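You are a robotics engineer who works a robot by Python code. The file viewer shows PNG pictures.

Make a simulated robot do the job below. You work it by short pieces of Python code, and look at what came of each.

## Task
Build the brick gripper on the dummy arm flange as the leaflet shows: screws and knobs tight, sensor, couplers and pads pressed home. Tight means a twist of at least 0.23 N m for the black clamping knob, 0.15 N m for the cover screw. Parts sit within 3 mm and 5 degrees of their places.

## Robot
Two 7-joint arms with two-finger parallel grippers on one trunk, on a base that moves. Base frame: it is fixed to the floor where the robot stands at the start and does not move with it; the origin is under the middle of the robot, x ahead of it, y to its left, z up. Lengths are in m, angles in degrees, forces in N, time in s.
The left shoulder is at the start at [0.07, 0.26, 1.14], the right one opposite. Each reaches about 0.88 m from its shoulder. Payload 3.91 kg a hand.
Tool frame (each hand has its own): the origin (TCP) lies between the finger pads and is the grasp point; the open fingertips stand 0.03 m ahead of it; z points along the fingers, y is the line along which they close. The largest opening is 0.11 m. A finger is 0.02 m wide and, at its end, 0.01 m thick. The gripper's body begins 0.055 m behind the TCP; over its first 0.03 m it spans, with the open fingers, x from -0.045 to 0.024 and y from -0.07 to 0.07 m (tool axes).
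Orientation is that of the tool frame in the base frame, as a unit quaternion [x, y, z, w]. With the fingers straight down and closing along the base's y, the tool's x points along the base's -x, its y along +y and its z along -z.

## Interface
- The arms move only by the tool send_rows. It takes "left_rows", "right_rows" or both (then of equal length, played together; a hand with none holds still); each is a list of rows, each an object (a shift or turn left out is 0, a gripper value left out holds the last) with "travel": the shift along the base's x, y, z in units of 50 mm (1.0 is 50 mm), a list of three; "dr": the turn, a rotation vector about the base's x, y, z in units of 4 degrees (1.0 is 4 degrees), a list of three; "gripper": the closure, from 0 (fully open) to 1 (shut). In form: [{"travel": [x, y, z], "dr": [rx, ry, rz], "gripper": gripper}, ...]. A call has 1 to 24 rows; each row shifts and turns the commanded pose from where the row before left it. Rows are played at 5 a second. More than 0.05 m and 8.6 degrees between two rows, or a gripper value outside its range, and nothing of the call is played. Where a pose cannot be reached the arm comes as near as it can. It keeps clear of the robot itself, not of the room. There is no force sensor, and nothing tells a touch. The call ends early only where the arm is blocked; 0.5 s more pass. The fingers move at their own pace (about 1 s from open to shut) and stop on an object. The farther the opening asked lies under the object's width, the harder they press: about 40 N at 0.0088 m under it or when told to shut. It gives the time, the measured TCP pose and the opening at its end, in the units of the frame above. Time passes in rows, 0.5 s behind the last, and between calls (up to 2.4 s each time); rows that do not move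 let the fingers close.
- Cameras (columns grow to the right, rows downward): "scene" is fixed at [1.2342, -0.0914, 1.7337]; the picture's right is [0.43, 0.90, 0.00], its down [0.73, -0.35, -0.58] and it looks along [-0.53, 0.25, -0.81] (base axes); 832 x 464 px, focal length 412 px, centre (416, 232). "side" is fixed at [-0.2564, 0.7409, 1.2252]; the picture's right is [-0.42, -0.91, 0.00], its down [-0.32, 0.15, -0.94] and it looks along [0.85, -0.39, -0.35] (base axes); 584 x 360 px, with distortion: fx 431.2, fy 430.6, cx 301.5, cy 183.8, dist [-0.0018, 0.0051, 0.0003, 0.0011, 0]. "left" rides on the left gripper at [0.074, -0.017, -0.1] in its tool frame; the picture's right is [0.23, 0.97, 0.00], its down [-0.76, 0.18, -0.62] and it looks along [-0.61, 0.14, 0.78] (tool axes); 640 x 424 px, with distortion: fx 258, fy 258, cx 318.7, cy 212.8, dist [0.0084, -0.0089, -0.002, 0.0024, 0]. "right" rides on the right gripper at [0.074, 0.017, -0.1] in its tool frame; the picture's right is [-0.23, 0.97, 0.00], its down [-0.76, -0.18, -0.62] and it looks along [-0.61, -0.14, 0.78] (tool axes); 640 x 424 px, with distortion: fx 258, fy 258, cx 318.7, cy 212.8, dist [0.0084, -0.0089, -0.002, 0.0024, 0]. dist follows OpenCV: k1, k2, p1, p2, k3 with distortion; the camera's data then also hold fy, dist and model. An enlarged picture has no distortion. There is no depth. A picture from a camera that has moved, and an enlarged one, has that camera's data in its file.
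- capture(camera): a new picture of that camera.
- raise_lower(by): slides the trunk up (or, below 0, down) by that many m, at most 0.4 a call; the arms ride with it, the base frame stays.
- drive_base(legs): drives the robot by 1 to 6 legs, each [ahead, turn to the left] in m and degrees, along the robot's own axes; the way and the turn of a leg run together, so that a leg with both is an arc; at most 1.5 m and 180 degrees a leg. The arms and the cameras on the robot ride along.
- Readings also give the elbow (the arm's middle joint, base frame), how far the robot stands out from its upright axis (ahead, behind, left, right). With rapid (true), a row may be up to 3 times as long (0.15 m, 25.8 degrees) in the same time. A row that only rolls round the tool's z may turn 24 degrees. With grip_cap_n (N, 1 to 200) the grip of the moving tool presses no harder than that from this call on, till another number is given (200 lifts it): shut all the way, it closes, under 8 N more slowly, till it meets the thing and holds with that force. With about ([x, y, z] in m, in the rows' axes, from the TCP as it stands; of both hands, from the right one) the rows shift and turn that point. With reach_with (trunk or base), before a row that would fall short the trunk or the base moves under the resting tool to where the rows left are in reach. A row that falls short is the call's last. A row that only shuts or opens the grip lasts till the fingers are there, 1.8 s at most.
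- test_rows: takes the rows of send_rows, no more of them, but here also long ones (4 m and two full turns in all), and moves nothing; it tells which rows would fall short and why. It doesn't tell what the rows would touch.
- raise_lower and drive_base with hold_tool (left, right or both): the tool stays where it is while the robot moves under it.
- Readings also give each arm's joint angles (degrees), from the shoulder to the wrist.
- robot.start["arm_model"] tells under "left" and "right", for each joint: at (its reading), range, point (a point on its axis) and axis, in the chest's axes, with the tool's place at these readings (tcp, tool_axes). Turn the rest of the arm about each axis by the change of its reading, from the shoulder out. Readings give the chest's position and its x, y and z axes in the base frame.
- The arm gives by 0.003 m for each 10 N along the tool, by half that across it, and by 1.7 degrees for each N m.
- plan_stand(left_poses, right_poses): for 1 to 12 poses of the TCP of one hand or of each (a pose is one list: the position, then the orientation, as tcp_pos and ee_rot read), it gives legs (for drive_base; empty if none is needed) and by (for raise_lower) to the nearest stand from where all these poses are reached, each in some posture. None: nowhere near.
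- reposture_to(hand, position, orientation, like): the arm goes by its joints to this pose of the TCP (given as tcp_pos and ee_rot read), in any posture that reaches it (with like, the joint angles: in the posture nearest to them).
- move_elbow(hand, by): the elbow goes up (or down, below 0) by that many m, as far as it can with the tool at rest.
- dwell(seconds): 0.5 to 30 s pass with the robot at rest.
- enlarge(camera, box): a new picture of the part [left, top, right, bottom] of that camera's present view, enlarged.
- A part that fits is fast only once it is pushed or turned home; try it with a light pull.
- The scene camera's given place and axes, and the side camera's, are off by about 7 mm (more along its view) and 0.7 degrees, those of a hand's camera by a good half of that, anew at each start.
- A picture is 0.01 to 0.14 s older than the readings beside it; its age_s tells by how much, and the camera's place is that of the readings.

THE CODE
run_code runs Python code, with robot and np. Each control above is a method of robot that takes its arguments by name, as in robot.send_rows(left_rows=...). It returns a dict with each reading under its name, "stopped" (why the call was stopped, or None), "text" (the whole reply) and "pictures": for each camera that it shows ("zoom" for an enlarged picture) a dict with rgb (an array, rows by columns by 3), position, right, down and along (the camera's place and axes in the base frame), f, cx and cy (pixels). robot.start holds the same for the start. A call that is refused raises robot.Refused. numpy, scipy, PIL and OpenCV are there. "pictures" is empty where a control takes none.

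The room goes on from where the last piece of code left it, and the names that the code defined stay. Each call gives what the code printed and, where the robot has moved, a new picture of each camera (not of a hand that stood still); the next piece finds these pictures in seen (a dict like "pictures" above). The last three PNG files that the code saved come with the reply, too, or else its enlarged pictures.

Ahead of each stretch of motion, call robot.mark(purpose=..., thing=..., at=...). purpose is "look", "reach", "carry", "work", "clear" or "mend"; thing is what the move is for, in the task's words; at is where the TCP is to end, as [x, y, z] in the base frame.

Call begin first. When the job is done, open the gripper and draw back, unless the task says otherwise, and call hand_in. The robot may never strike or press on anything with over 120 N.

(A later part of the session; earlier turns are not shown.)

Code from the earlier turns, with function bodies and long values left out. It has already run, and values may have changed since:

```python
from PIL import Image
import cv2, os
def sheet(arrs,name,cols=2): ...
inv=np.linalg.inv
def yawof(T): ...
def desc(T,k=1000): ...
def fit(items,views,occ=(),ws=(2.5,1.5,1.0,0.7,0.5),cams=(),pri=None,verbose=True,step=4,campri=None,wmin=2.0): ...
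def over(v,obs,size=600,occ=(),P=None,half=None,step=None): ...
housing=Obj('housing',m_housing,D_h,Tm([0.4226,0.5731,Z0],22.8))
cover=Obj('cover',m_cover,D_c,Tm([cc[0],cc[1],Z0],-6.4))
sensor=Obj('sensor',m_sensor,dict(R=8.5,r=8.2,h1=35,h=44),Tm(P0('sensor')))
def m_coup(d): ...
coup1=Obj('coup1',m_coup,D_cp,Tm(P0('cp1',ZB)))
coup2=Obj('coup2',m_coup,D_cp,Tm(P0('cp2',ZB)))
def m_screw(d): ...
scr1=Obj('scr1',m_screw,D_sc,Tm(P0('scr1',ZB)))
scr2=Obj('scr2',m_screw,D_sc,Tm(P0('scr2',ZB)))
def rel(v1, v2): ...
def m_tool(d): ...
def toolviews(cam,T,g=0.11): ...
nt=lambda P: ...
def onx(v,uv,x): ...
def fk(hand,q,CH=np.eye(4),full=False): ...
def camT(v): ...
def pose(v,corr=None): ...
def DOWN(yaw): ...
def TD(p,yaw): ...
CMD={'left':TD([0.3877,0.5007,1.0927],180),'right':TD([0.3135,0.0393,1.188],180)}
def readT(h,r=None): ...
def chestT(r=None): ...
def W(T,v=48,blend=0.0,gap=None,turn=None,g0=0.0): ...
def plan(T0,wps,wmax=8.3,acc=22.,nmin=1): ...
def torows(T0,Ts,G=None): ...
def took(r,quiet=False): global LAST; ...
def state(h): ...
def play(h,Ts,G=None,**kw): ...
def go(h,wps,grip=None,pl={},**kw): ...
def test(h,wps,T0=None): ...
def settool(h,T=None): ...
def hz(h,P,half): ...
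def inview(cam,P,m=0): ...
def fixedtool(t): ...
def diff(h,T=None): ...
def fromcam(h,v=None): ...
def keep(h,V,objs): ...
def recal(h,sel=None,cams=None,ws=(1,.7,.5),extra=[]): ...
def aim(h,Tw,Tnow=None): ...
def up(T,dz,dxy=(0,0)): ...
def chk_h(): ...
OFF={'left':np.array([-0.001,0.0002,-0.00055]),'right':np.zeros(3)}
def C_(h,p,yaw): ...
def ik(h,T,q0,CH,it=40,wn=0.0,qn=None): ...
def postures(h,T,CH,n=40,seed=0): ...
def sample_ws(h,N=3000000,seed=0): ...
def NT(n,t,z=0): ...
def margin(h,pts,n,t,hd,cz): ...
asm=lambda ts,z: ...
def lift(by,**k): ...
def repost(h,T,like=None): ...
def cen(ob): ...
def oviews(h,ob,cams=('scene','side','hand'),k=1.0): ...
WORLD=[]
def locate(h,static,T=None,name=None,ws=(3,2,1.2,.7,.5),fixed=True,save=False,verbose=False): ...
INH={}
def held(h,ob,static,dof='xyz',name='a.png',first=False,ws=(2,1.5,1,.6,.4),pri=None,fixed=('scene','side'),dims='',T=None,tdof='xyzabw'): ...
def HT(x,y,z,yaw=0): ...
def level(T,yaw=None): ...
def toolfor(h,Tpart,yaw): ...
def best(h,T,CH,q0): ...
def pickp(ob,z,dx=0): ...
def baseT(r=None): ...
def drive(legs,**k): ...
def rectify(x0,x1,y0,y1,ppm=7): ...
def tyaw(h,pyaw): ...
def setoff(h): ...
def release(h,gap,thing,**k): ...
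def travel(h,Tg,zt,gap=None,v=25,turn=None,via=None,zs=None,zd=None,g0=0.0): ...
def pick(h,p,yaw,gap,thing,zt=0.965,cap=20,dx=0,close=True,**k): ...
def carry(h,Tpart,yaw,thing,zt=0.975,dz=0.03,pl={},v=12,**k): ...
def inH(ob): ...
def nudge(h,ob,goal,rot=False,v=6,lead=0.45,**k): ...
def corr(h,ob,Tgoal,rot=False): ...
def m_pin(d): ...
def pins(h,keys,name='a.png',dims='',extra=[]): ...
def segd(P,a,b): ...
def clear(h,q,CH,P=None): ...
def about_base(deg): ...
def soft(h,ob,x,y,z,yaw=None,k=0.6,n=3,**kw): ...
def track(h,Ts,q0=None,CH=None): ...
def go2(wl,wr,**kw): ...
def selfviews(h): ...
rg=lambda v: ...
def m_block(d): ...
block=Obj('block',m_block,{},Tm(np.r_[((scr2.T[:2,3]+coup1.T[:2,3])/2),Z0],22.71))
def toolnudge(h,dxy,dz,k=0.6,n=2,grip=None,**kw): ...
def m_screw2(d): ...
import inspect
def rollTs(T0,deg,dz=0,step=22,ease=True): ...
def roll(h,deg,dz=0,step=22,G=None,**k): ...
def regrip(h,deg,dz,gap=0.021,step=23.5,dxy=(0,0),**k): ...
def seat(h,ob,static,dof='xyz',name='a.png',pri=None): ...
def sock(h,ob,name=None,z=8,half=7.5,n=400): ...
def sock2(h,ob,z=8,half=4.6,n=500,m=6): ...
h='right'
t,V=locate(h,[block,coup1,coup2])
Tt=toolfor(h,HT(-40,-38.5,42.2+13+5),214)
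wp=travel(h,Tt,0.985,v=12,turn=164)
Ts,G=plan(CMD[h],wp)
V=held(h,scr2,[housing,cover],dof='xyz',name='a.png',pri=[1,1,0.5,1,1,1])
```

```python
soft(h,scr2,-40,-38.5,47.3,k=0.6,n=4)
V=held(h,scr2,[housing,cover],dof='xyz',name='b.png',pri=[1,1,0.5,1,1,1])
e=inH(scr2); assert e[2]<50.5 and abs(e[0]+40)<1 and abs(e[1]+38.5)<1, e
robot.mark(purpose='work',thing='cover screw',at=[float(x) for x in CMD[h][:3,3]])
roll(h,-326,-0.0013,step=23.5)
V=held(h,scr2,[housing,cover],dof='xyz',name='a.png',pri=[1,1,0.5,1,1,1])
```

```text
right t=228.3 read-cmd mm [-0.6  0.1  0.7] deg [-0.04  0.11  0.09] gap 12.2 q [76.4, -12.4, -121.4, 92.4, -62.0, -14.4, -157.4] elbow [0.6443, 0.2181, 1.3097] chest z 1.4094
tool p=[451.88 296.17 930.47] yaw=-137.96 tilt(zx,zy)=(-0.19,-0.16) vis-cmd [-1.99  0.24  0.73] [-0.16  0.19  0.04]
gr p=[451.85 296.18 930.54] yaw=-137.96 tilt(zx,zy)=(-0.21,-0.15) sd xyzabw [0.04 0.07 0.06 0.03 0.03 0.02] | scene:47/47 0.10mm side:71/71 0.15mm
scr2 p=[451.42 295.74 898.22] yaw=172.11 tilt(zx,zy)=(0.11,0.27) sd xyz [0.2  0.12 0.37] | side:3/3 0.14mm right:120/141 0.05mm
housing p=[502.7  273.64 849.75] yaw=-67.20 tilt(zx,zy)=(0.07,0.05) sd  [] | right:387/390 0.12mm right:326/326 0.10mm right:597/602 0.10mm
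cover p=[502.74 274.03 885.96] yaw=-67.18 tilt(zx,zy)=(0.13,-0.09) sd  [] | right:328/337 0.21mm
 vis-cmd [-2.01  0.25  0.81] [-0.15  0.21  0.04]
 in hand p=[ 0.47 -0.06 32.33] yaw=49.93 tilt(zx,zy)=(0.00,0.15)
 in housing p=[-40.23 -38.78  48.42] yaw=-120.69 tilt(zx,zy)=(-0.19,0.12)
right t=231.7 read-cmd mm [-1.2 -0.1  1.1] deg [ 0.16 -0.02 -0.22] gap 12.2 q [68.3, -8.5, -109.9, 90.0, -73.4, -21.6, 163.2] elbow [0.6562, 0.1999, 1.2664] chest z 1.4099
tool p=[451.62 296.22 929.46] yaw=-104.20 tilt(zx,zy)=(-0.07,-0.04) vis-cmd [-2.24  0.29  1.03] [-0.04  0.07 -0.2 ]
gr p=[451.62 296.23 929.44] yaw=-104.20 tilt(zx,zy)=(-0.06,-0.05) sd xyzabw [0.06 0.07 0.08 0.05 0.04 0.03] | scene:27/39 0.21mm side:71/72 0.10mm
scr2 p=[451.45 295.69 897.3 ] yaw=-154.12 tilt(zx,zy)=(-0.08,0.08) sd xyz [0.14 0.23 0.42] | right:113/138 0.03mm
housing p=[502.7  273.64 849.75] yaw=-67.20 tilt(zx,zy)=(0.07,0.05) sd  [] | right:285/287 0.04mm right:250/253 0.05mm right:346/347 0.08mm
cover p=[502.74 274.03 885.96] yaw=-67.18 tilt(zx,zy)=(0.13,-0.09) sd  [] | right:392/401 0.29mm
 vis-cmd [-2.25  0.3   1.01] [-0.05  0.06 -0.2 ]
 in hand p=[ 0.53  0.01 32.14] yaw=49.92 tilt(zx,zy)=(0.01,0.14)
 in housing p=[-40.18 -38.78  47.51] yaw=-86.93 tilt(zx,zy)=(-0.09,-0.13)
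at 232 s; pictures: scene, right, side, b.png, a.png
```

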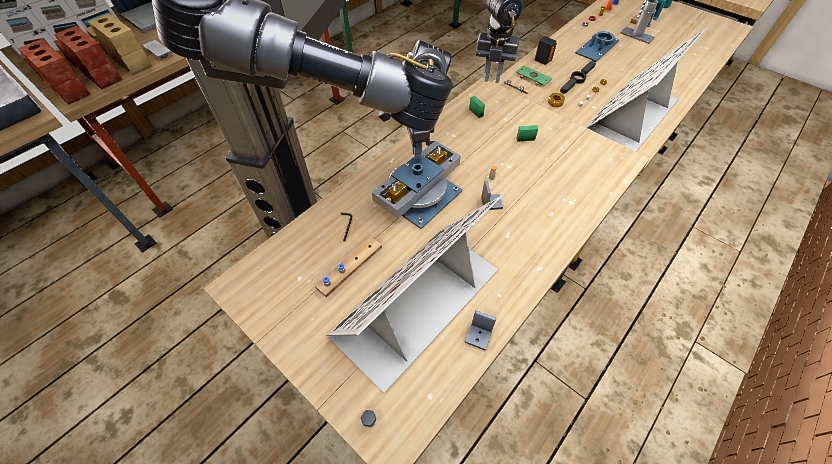

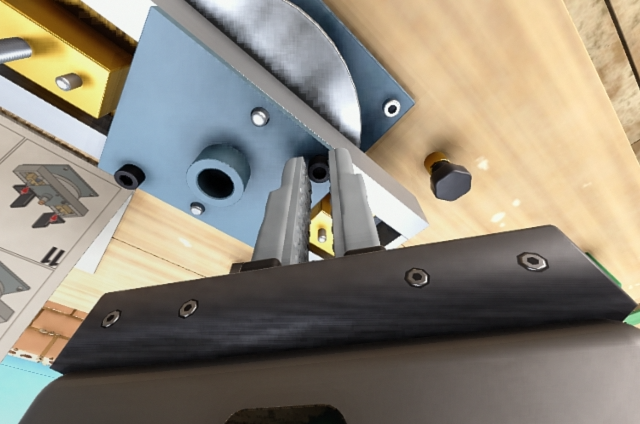

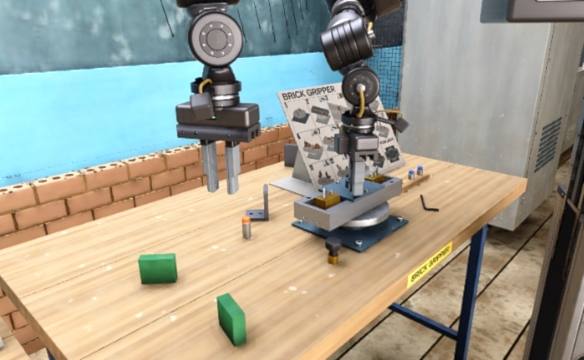

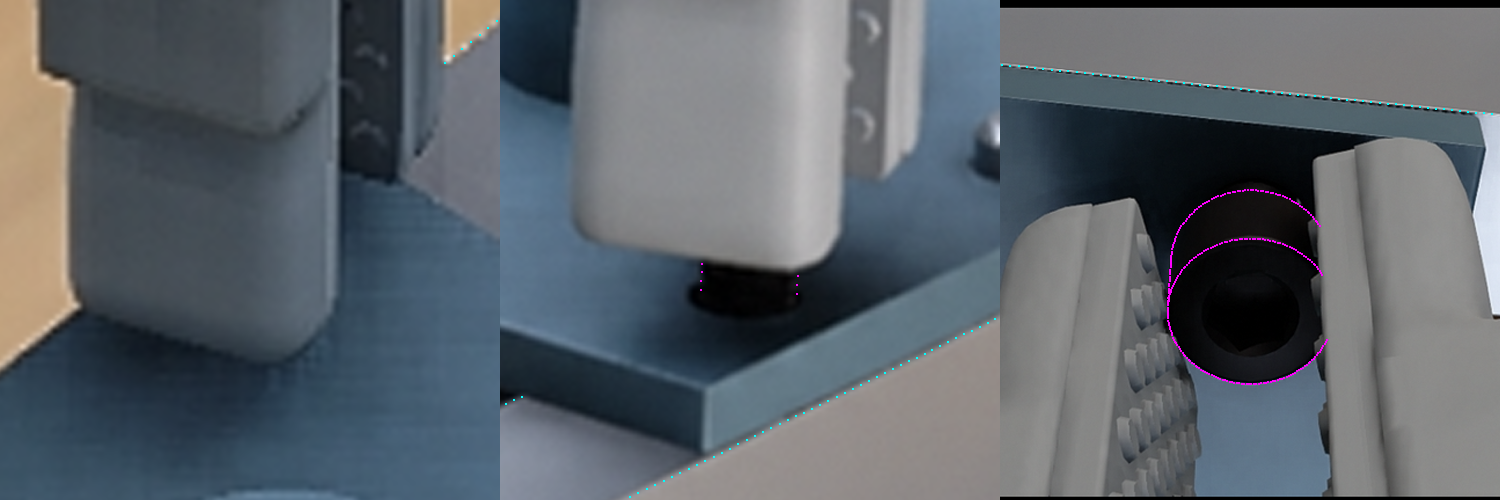

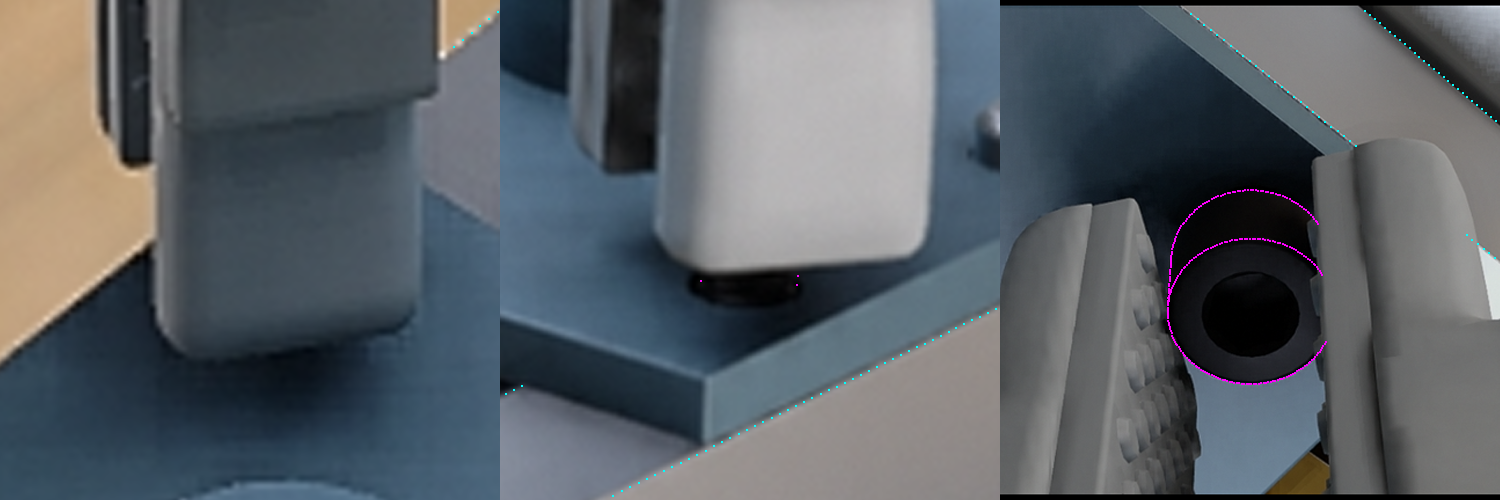

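```python
regrip(h,328,0.0006,dxy=(-0.0003,-0.0004))
for i in range(4):
    roll(h,-328,-0.0014,step=23.5)
    if i<3: regrip(h,328,0.00027)
T0=CMD[h]; Ts=rollTs(T0,(152-yawof(T0))%360 if False else 256,0.0005,23.5)
play(h,[T0]+Ts,[0.021]+[None]*len(Ts))
scr2.T=HT(-40.1,-38.7,42.6)
V=seat('right',scr2,[housing,cover]); S0=sock2(h,scr2); Image.fromarray(S0).save('b.png')
```

```text
right t=236.8 read-cmd mm [ 0.4 -0.3 -0.6] deg [ 0.15 -0.06 -0.1 ] gap 11.9 q [78.7, -14.3, -125.8, 92.6, -57.7, -12.4, -157.2] elbow [0.6361, 0.2286, 1.3208] chest z 1.4094
right t=240.1 read-cmd mm [-0.6 -0.5 -0.6] deg [ 0.16 -0.02 -0.06] gap 11.9 q [67.6, -8.3, -109.2, 89.6, -74.0, -22.3, 162.4] elbow [0.6554, 0.1977, 1.2585] chest z 1.4094
right t=244.8 read-cmd mm [-0.3 -0.7 -0.4] deg [ 0.09 -0.21  0.05] gap 12.0 q [78.2, -14.1, -125.3, 92.4, -58.2, -12.9, -157.8] elbow [0.6371, 0.2254, 1.3187] chest z 1.4109
right t=248.2 read-cmd mm [-0.7 -0.9 -0. ] deg [-0.07  0.09 -0.13] gap 11.8 q [66.9, -8.2, -108.6, 89.1, -74.5, -22.6, 161.9] elbow [0.657, 0.1969, 1.2575] chest z 1.4125
right t=253.0 read-cmd mm [-0.7  1.  -2. ] deg [-0.09  0.21  0.05] gap 12.2 q [77.9, -13.8, -124.8, 92.2, -58.4, -12.7, -158.2] elbow [0.6408, 0.2267, 1.3157] chest z 1.409
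right t=256.5 read-cmd mm [ 0.2 -1.3 -0.1] deg [-0.07  0.09 -0.22] gap 12.1 q [66.4, -8.0, -108.1, 88.8, -74.8, -23.0, 161.3] elbow [0.6575, 0.1951, 1.2531] chest z 1.41
right t=261.2 read-cmd mm [-0.1  0.5 -0.4] deg [ 0.21  0.09 -0.1 ] gap 12.0 q [77.4, -13.6, -124.6, 91.8, -58.7, -13.3, -158.6] elbow [0.6409, 0.2227, 1.3113] chest z 1.4106
right t=264.6 read-cmd mm [-0.2  1.1 -1.8] deg [ 0.16 -0.02 -0.06] gap 11.5 q [65.8, -7.9, -107.4, 88.6, -75.4, -23.9, 160.9] elbow [0.6569, 0.1923, 1.2502] chest z 1.4109
right t=267.9 read-cmd mm [ 0.6  0.3 -1.1] deg [-0.03 -0.11 -0.02] gap 20.7 q [74.5, -12.0, -120.7, 90.8, -62.9, -15.6, -89.1] elbow [0.6473, 0.2163, 1.2965] chest z 1.4115
tool p=[452.4  295.92 922.81] yaw=152.24 tilt(zx,zy)=(0.15,-0.03) vis-cmd [-1.16  0.39 -1.94] [-0.03 -0.15  0.24]
gr p=[452.39 295.98 922.82] yaw=152.21 tilt(zx,zy)=(0.08,0.02) sd xyzabw [0.07 0.05 0.08 0.05 0.06 0.04] | scene:76/76 0.16mm side:131/132 0.19mm
scr2 p=[451.7  295.61 892.2 ] yaw=-67.20 tilt(zx,zy)=(0.07,0.05) sd xyz [0.1  0.09 0.14] | scene:28/29 0.14mm side:36/37 0.10mm right:172/176 0.08mm
housing p=[502.7  273.64 849.75] yaw=-67.20 tilt(zx,zy)=(0.07,0.05) sd  [] | right:380/425 0.19mm right:62/62 0.16mm
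cover p=[502.74 274.03 885.96] yaw=-67.18 tilt(zx,zy)=(0.13,-0.09) sd  [] | right:199/212 0.18mm
 vis-cmd [-1.18  0.45 -1.93] [ 0.02 -0.08  0.21]
 rel tool p=[ 0.47 -0.68 30.61] yaw=-140.59 tilt(zx,zy)=(-0.11,0.13)
 in housing p=[-40.01 -38.57  42.41] yaw=-0.00 tilt(zx,zy)=(0.00,0.00)
at 268 s; pictures: scene, right, side, a.png, b.png
```

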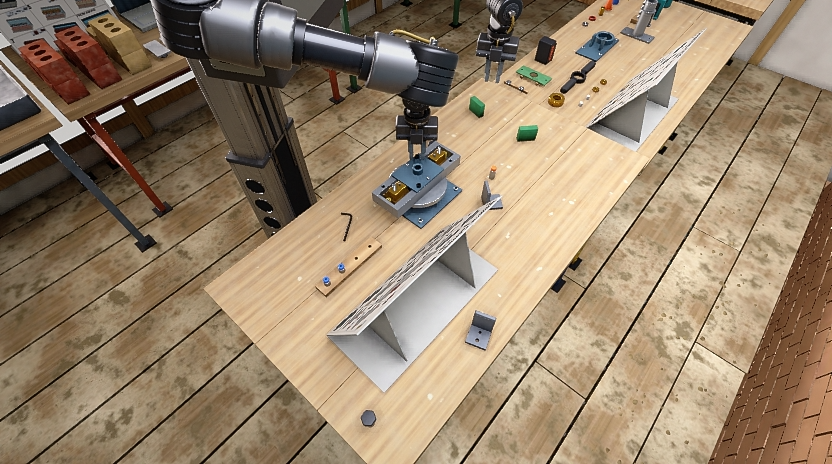

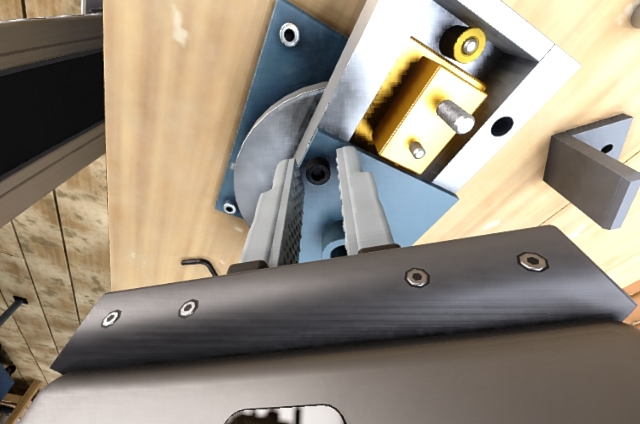

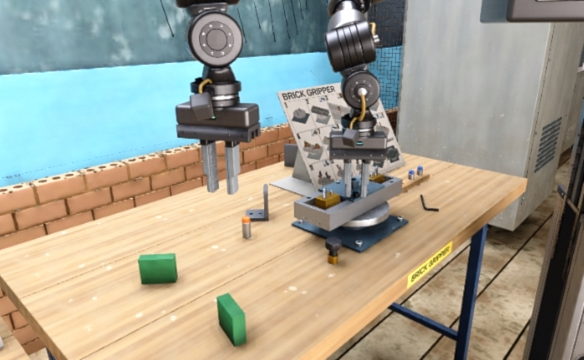

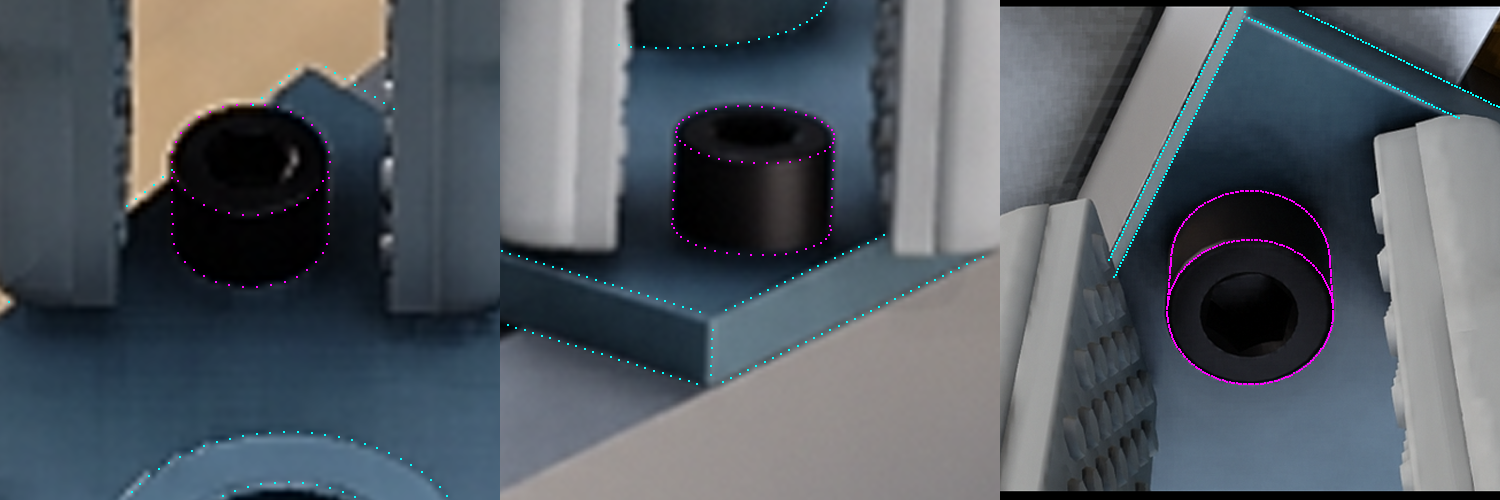

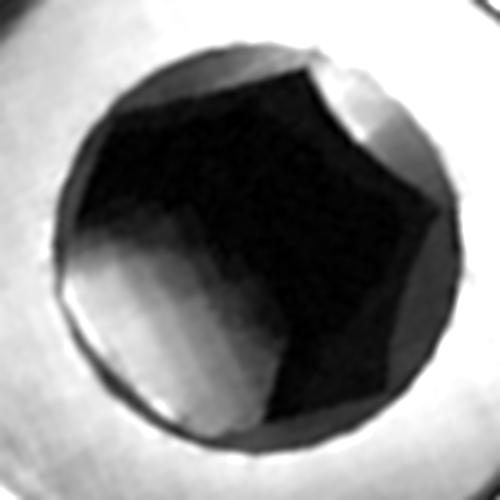

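```python
def hexang(S,half=4.6):
    A=S[...,0].astype(np.float32); n=A.shape[0]; k=n/(2*half); A=np.sqrt(A+8); gx=cv2.Sobel(cv2.GaussianBlur(A,(0,0),3),cv2.CV_32F,1,0); gy=cv2.Sobel(cv2.GaussianBlur(A,(0,0),3),cv2.CV_32F,0,1); bestv=(0,)
    for th in np.arange(0,60,1.0):
        an=np.radians(th+30+60*np.arange(6)); N=np.c_[np.cos(an),np.sin(an)]; Tn=np.c_[-N[:,1],N[:,0]]; s=np.linspace(-1.4,1.4,15)
        for af in(2.85,2.95,3.05):
            Pp=N[:,None]*af+Tn[:,None]*s[None,:,None]
            for cx in np.arange(-.5,.51,.1):
                for cy in np.arange(-.5,.51,.1):
                    u=np.round(n/2+(Pp[...,0]+cx)*k).astype(int); v=np.round(n/2-(Pp[...,1]+cy)*k).astype(int)
                    g=gx[v,u]*N[:,0:1]-gy[v,u]*N[:,1:2]; sc=np.minimum(np.abs(g),1.5).sum()
                    if sc>bestv[0]: bestv=(sc,th,af,cx,cy)
    sc,th,af,cx,cy=bestv; an=np.radians(th+60*np.arange(6)); S=S.copy()
    for a in an: cv2.circle(S,(int(n/2+(cx+af/0.866*np.cos(a))*k),int(n/2-(cy+af/0.866*np.sin(a))*k)),5,(255,0,0),1)
    cv2.putText(S,'%.0f'%th,(10,40),0,1.2,(255,0,0),2); print('hex',np.round(bestv,2)); return S
toolnudge(h,(0.00047,-0.00068),0.0005,k=0.6,n=1,grip=0.0,grip_cap_n=20)
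t,V=locate(h,[housing,cover]); SS=[hexang(sock2(h,scr2,m=3))]
roll(h,-200,-0.0005,step=20)
t,V=locate(h,[housing,cover]); SS.append(hexang(sock2(h,scr2,m=3)))
sheet(SS,'a.png',3)
```

```text
right t=268.8 read-cmd mm [ 2.1 -1.  -1.8] deg [-0.03 -0.11  0.12] gap 12.4 q [74.4, -12.0, -120.7, 90.9, -63.0, -15.6, -88.9] elbow [0.6473, 0.2163, 1.2965] chest z 1.4115
tool p=[452.25 295.38 922.7 ] yaw=152.05 tilt(zx,zy)=(0.02,-0.02) vis-cmd [-0.87  0.08 -2.54] [-0.02 -0.02  0.05]
hex [126.    14.     3.05  -0.2   -0.1 ]
right t=271.5 read-cmd mm [ 1.7 -1.  -1.3] deg [-0.1   0.05 -0.16] gap 11.6 q [69.5, -9.3, -113.0, 89.5, -70.2, -20.0, 107.4] elbow [0.6554, 0.2038, 1.2687] chest z 1.4093
tool p=[451.98 295.29 922.8 ] yaw=-47.92 tilt(zx,zy)=(0.18,-0.19) vis-cmd [-1.14 -0.01 -1.94] [-0.19 -0.18  0.08]
hex [123.24  22.     3.05   0.3    0.1 ]
at 271 s; pictures: scene, right, side, a.png
```

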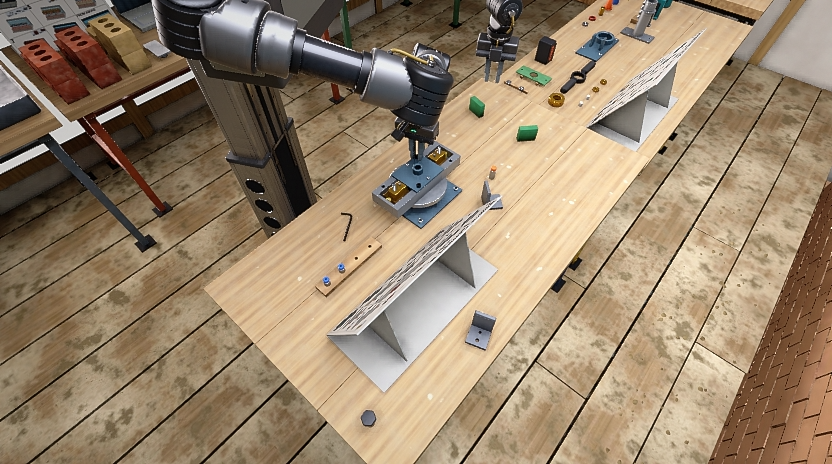

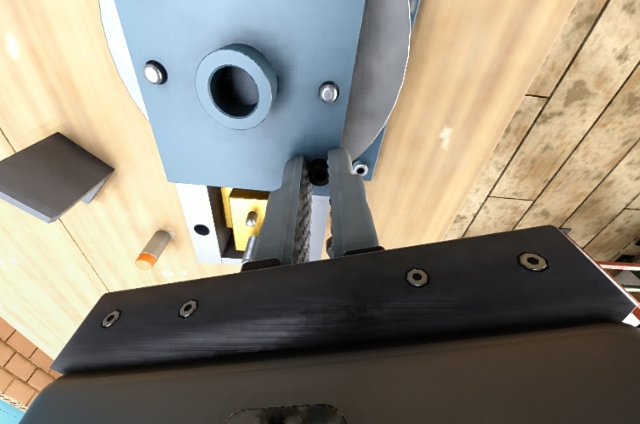

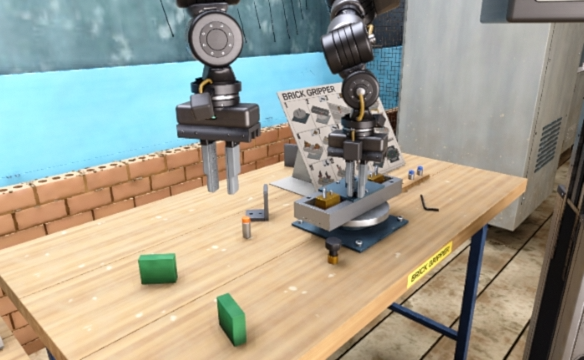

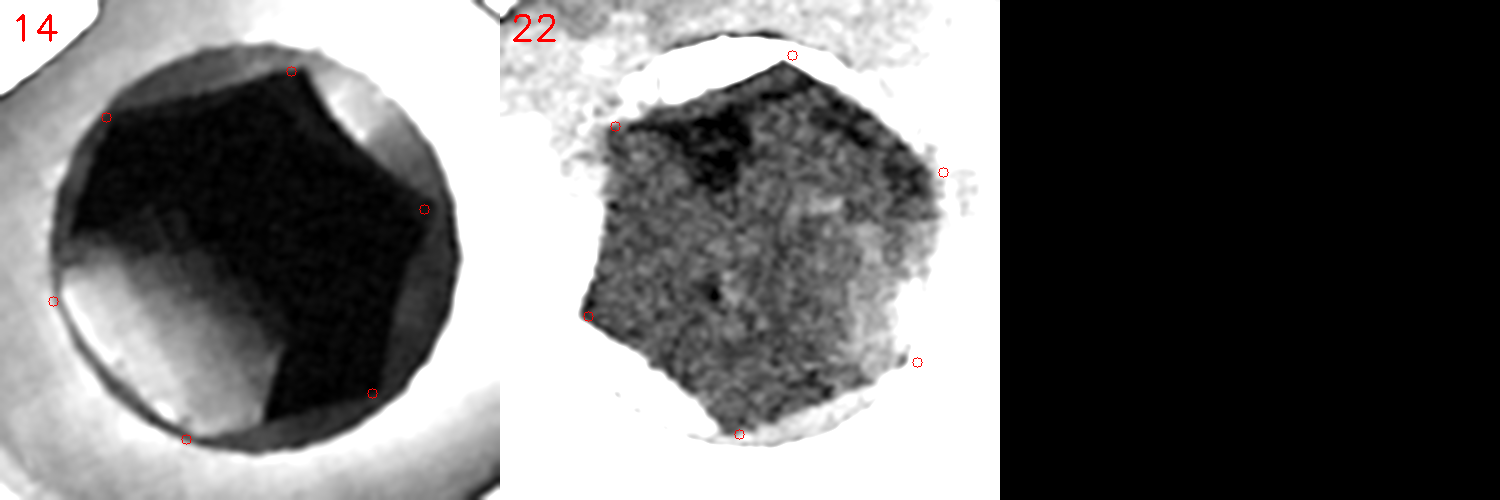

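```python
Ts=rollTs(CMD[h],-52,0,11); play(h,[CMD[h]]+Ts,[0.0]+[None]*len(Ts),grip_cap_n=200)
t,V=locate(h,[housing,cover]); SS.append(hexang(sock2(h,scr2,m=4)))
sheet(SS,'a.png',3)
```

```text
right t=273.2 read-cmd mm [-0.4 -0.1 -1.5] deg [-0.15  0.18 -0.14] gap 11.7 q [66.3, -8.0, -107.8, 88.8, -75.1, -23.0, 157.4] elbow [0.6548, 0.1949, 1.2531] chest z 1.4101
tool p=[451.42 295.49 923.39] yaw=-99.95 tilt(zx,zy)=(-0.21,-0.22) vis-cmd [-1.71  0.19 -1.36] [-0.22  0.21  0.05]
hex [109.26   9.     3.05  -0.1   -0.3 ]
at 273 s; pictures: scene, right, side, a.png
```

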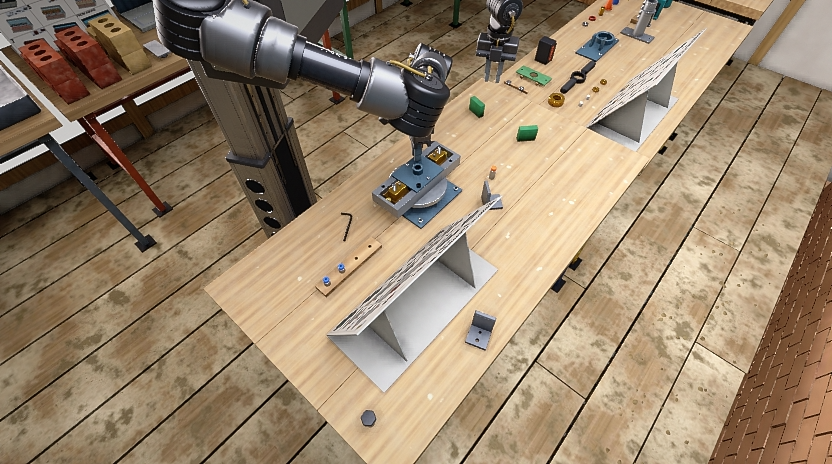

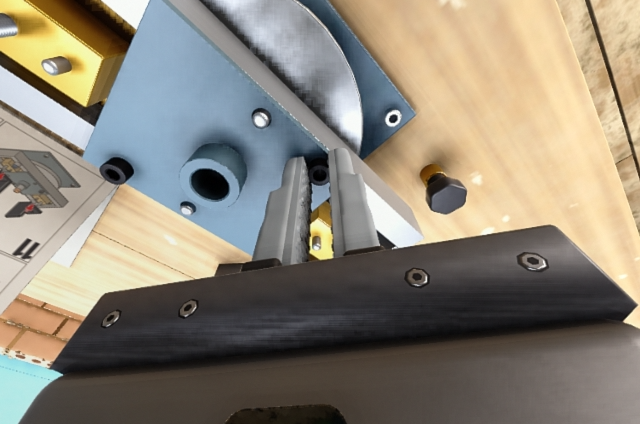

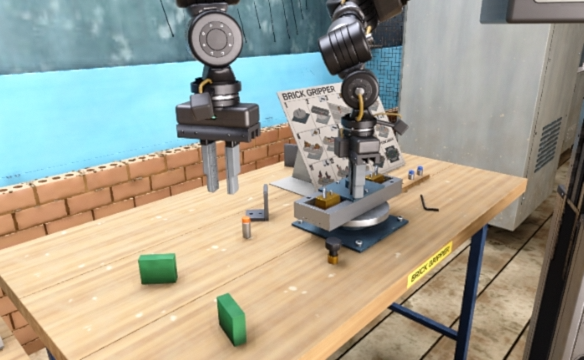

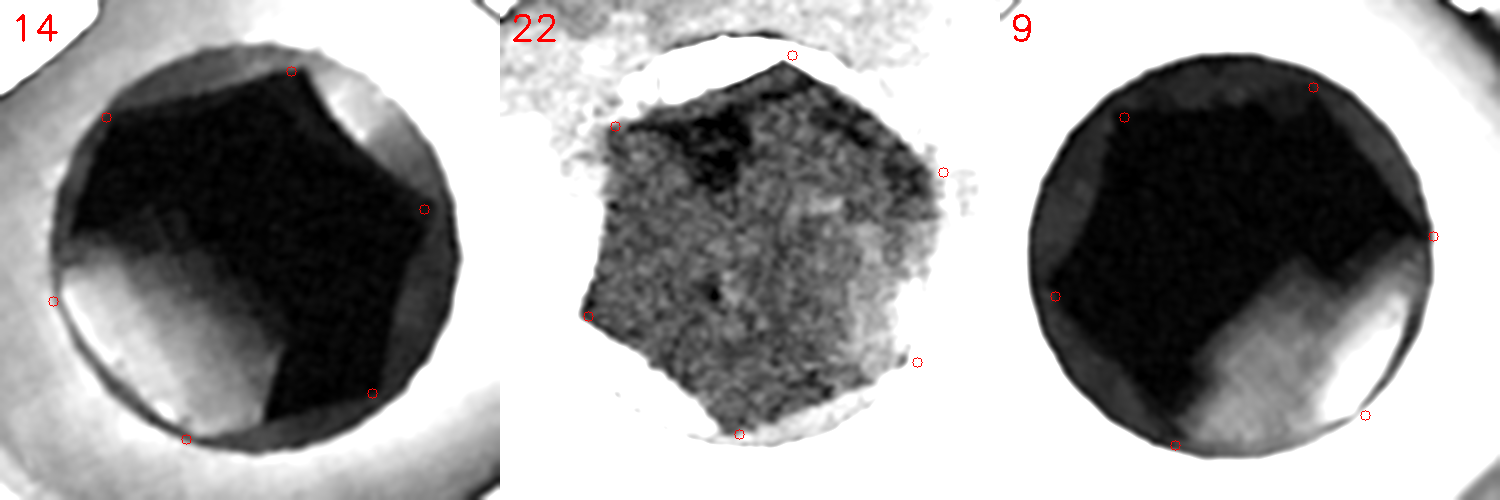

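```python
release('right',0.028,'cover screw')
t,V=locate(h,[housing,cover])
scr2.T=HT(-40.0,-38.6,41.8)
if scr2 not in WORLD: WORLD.append(scr2)
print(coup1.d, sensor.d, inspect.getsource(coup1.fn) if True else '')
print(housing.d, cover.d)
for yw in (22.8,-20,-67):
    Tg=C_(h,pickp(coup1,0.814+0.031+0.003),yw); wp=travel(h,Tg,0.968,0.028,zd=0.95,turn=yw+100)
    Ts,G=plan(CMD[h],wp); tr=track(h,Ts); print(yw,len(Ts),np.round(tr[-1]),tr[:,-1].min(),tr[:,3].max())
```

```text
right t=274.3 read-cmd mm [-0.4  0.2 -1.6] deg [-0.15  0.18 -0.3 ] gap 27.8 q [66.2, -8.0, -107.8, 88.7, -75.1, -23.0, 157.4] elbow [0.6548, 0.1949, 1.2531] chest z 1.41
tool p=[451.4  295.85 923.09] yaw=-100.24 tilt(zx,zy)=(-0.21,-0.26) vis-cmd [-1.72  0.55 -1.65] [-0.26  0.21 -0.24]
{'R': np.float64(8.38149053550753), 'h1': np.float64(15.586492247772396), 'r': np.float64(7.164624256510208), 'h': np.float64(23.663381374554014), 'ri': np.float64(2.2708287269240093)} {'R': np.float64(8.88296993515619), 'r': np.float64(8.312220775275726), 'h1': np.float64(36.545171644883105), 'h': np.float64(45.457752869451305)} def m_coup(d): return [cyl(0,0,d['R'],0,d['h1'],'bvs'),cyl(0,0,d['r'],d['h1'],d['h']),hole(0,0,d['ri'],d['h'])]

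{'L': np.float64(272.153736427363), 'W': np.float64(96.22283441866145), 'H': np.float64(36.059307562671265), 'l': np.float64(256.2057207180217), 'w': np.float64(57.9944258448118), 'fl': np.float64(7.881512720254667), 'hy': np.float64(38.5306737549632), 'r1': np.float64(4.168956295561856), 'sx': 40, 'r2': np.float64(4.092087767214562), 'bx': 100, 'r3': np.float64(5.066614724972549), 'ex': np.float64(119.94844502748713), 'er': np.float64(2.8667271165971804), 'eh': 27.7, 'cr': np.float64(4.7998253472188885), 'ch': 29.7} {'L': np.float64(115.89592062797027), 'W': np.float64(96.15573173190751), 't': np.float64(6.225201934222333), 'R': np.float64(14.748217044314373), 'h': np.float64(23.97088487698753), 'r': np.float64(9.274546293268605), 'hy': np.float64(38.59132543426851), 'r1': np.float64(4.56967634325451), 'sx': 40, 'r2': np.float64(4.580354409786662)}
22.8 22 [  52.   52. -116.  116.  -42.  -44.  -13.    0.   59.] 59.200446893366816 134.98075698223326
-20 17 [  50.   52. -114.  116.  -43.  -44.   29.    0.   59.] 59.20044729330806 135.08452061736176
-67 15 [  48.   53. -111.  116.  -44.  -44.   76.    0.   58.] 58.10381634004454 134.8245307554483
at 274 s; pictures: scene, right, side, 1131_zoom.png, 1132_zoom.png, 1133_zoom.png
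```

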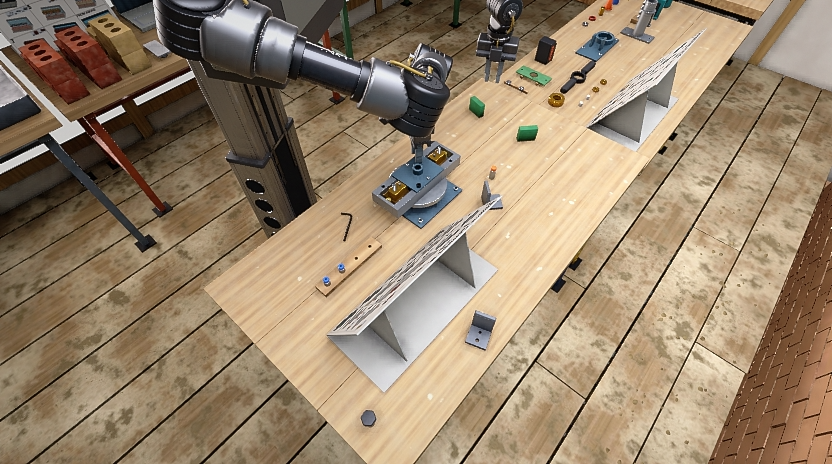

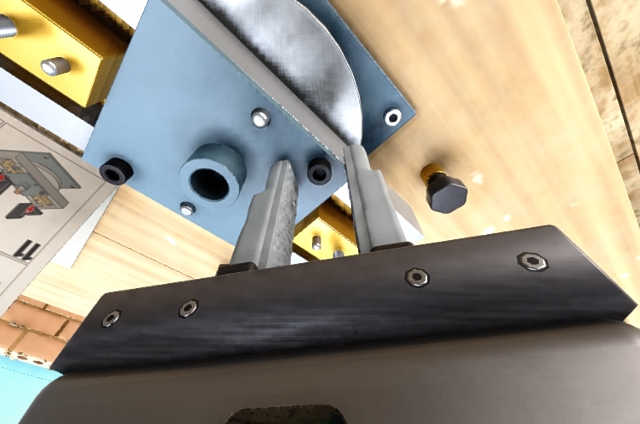

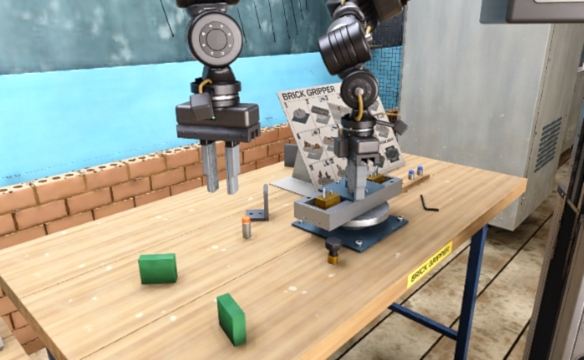

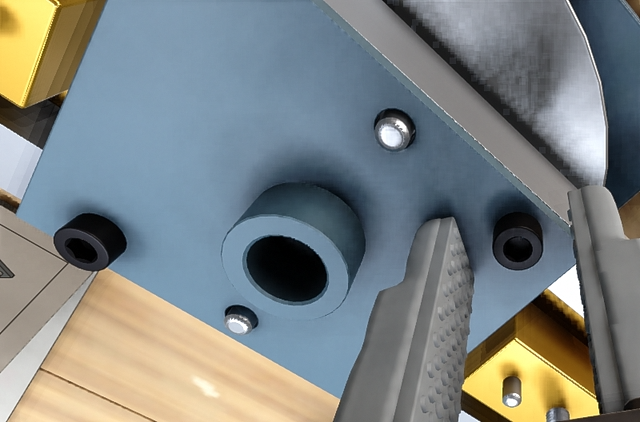

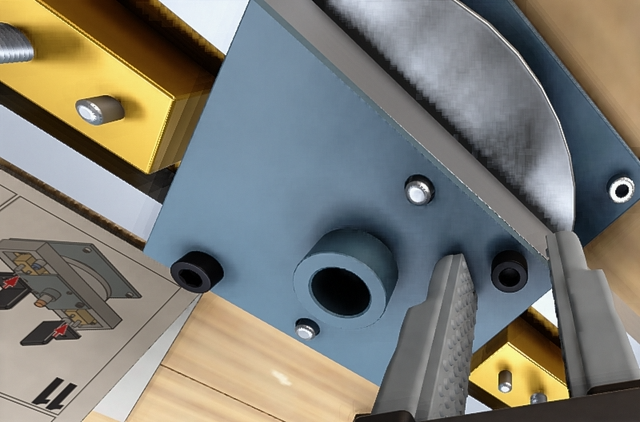

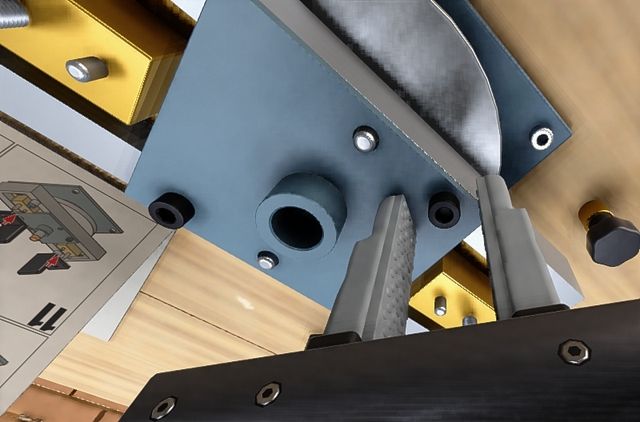

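```python
OFF[h]=np.array([-0.0013,-0.0015,-0.0010])
pick(h,pickp(coup1,0.814+0.033+0.016),22.8,0.028,'coupler',zt=0.975,cap=200,close=False,turn=122.8,zd=0.96)
t,V=locate(h,[coup1,coup2])
print(desc(inv(t.T)@coup1.T))
```

```text
22 rows
right t=279.1 read-cmd mm [-1.  -1.2 -1.4] deg [-0.09 -0.14  0.04] gap 27.8 q [58.2, 50.5, -124.2, 118.9, -40.9, -43.4, -8.4] elbow [0.8517, -0.1275, 1.2569] chest z 1.4097
tool p=[665.13 -20.96 860.98] yaw=22.79 tilt(zx,zy)=(0.18,0.07) vis-cmd [-1.11 -0.48 -3.02] [ 0.07 -0.18 -0.01]
p=[-0.73  0.86 46.99] yaw=22.79 tilt(zx,zy)=(0.19,0.01)
at 279 s; pictures: scene, right, side, 1139_zoom.png, 1140_zoom.png, 1141_zoom.png
```

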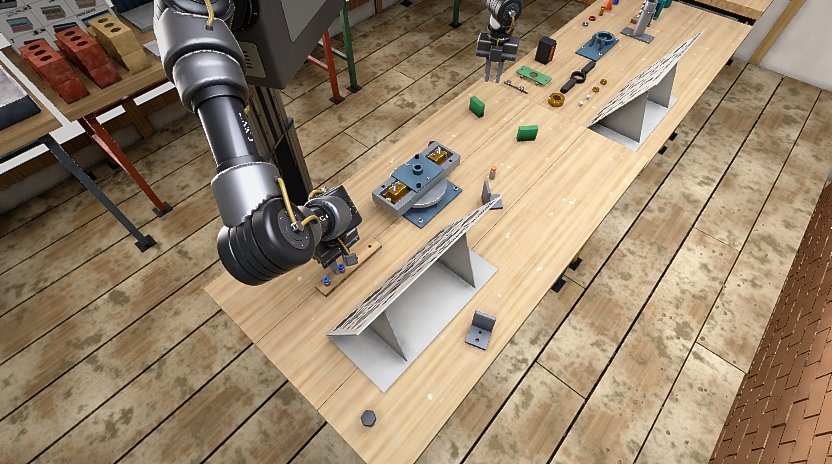

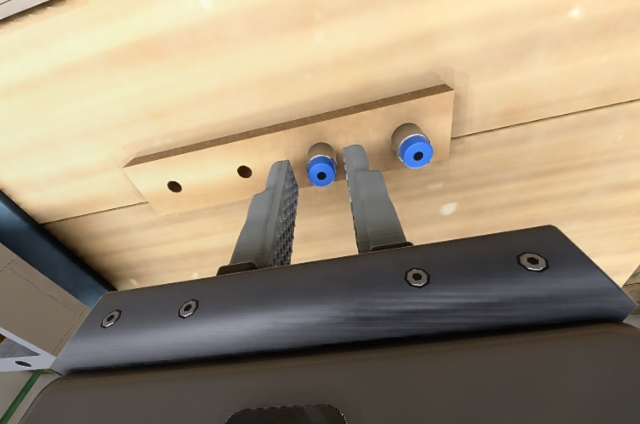

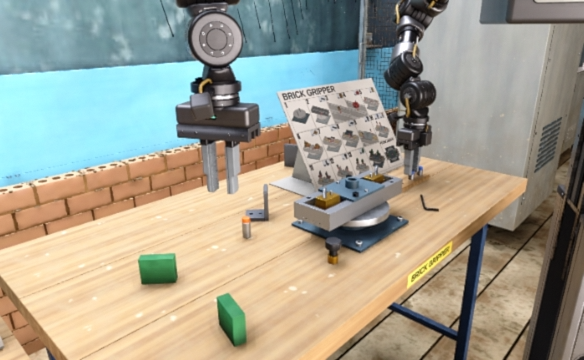

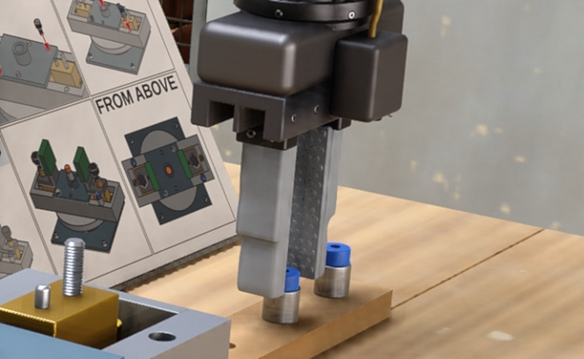

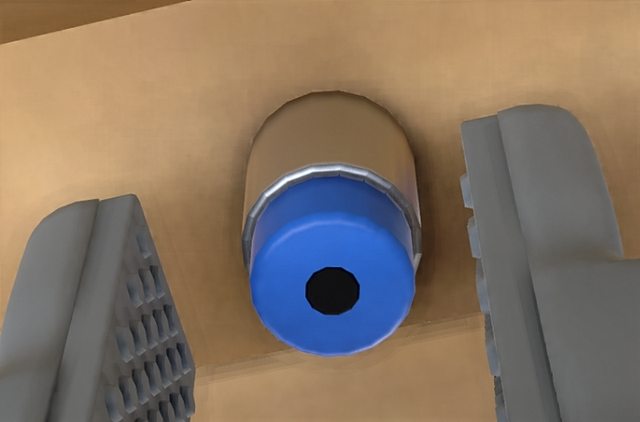

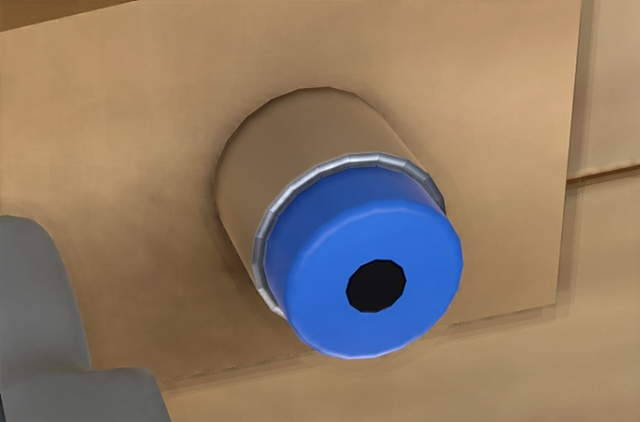

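```python
toolnudge(h,(-0.00073,0.00086),-0.0135,k=0.7,n=2,grip=0.0,grip_cap_n=20)
t,V=locate(h,[coup2])
coup1.pri=[1,1,0.2,1,1,1]; V[coup1.name]=oviews(h,coup1,('scene','side','hand'),1.15); fit([(t,'xyzabw',''),(coup1,'xyz',''),(coup2,'','')],V,WORLD,ws=(1.5,1,.6,.4))
INH[h]=inv(t.T)@coup1.T; print(desc(INH[h]))
OFF[h]=np.array([-0.0016,0.0002,-0.0012])
Tt=toolfor(h,HT(-100,38.5,56),22.8); wp=travel(h,Tt,0.988,v=12)
Ts,G=plan(CMD[h],wp); tr=track(h,Ts); print(len(Ts)); print(np.round(tr[::3])); print(np.round(tr[-1]))
assert abs(INH[h][0,3])<0.002 and tr[:,3].max()<143 and tr[:,-1].min()>30
carry(h,HT(-100,38.5,56),22.8,'coupler',zt=0.988,dz=0.02)
V=held(h,coup1,[housing,cover],dof='xyzab',name='a.png')
```

```text
right t=281.0 read-cmd mm [ 0.  -1.4 -1.3] deg [0.   0.   0.04] gap 15.9 q [56.5, 50.1, -124.0, 116.5, -38.4, -43.0, -10.9] elbow [0.8458, -0.1316, 1.247] chest z 1.4097
tool p=[664.79 -21.69 847.79] yaw=22.73 tilt(zx,zy)=(-0.04,-0.02) vis-cmd [-1.21 -0.46 -2.71] [-0.02  0.04 -0.07]
gr p=[664.77 -21.66 847.97] yaw=22.84 tilt(zx,zy)=(-0.07,0.02) sd xyzabw [0.09 0.07 0.17 0.11 0.12 0.13] | scene:52/63 0.23mm side:54/57 0.16mm
coup1 p=[664.77 -21.56 814.03] yaw=0.00 tilt(zx,zy)=(0.00,0.00) sd xyz [0.13 0.07 0.15] | scene:43/43 0.14mm side:22/23 0.18mm right:269/281 0.12mm
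coup2 p=[684.23 -68.21 813.98] yaw=0.00 tilt(zx,zy)=(0.00,0.00) sd  [] | right:362/374 0.11mm
p=[ 0.07 -0.06 33.94] yaw=22.84 tilt(zx,zy)=(-0.06,-0.05)
18
[[  58.   50. -124.  119.  -41.  -43.   -9.    0.   64.]
 [  74.   51. -125.  138.  -62.  -42.   16.    0.  113.]
 [  80.   26. -121.  133.  -68.  -30.   41.    0.  118.]
 [  82.    8. -115.  113.  -69.  -18.   40.    0.  126.]
 [  82.   -8. -112.   84.  -68.   -6.   30.    0.  174.]
 [  79.  -13. -115.   74.  -66.   -5.   25.    0.  180.]]
[  77.  -13. -116.   71.  -64.   -5.   23.    0.  173.]
18 rows
right t=285.0 read-cmd mm [-0.2  0.6 -1.5] deg [0.   0.   0.16] gap 15.9 q [76.3, -13.0, -116.0, 71.2, -64.2, -5.6, 22.9] elbow [0.6448, 0.228, 1.3096] chest z 1.4101
tool p=[500.19 381.79 939.54] yaw=22.96 tilt(zx,zy)=(0.08,0.00) vis-cmd [-0.87  1.27 -1.26] [ 0.   -0.08  0.16]
gr p=[500.21 381.85 939.66] yaw=22.94 tilt(zx,zy)=(0.08,0.01) sd xyzabw [0.07 0.06 0.1  0.04 0.04 0.02] | scene:55/61 0.40mm side:73/79 0.41mm
coup1 p=[500.04 381.75 905.01] yaw=0.12 tilt(zx,zy)=(-0.87,0.17) sd xyzab [0.11 0.1  0.14 0.28 0.27] | scene:21/21 0.19mm side:37/39 0.26mm right:267/280 0.08mm
housing p=[502.7  273.64 849.75] yaw=-67.20 tilt(zx,zy)=(0.07,0.05) sd  [] | right:343/345 0.04mm right:317/318 0.04mm right:468/469 0.05mm
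cover p=[502.74 274.03 885.96] yaw=-67.18 tilt(zx,zy)=(0.13,-0.09) sd  [] | right:525/535 0.19mm
 vis-cmd [-0.85  1.33 -1.15] [ 0.01 -0.08  0.14]
 in hand p=[-0.25  0.   34.65] yaw=22.82 tilt(zx,zy)=(-0.65,-0.48)
 in housing p=[-100.68   39.37   55.34] yaw=67.31 tilt(zx,zy)=(-0.48,-0.82)
at 285 s; pictures: scene, right, side, a.png
```

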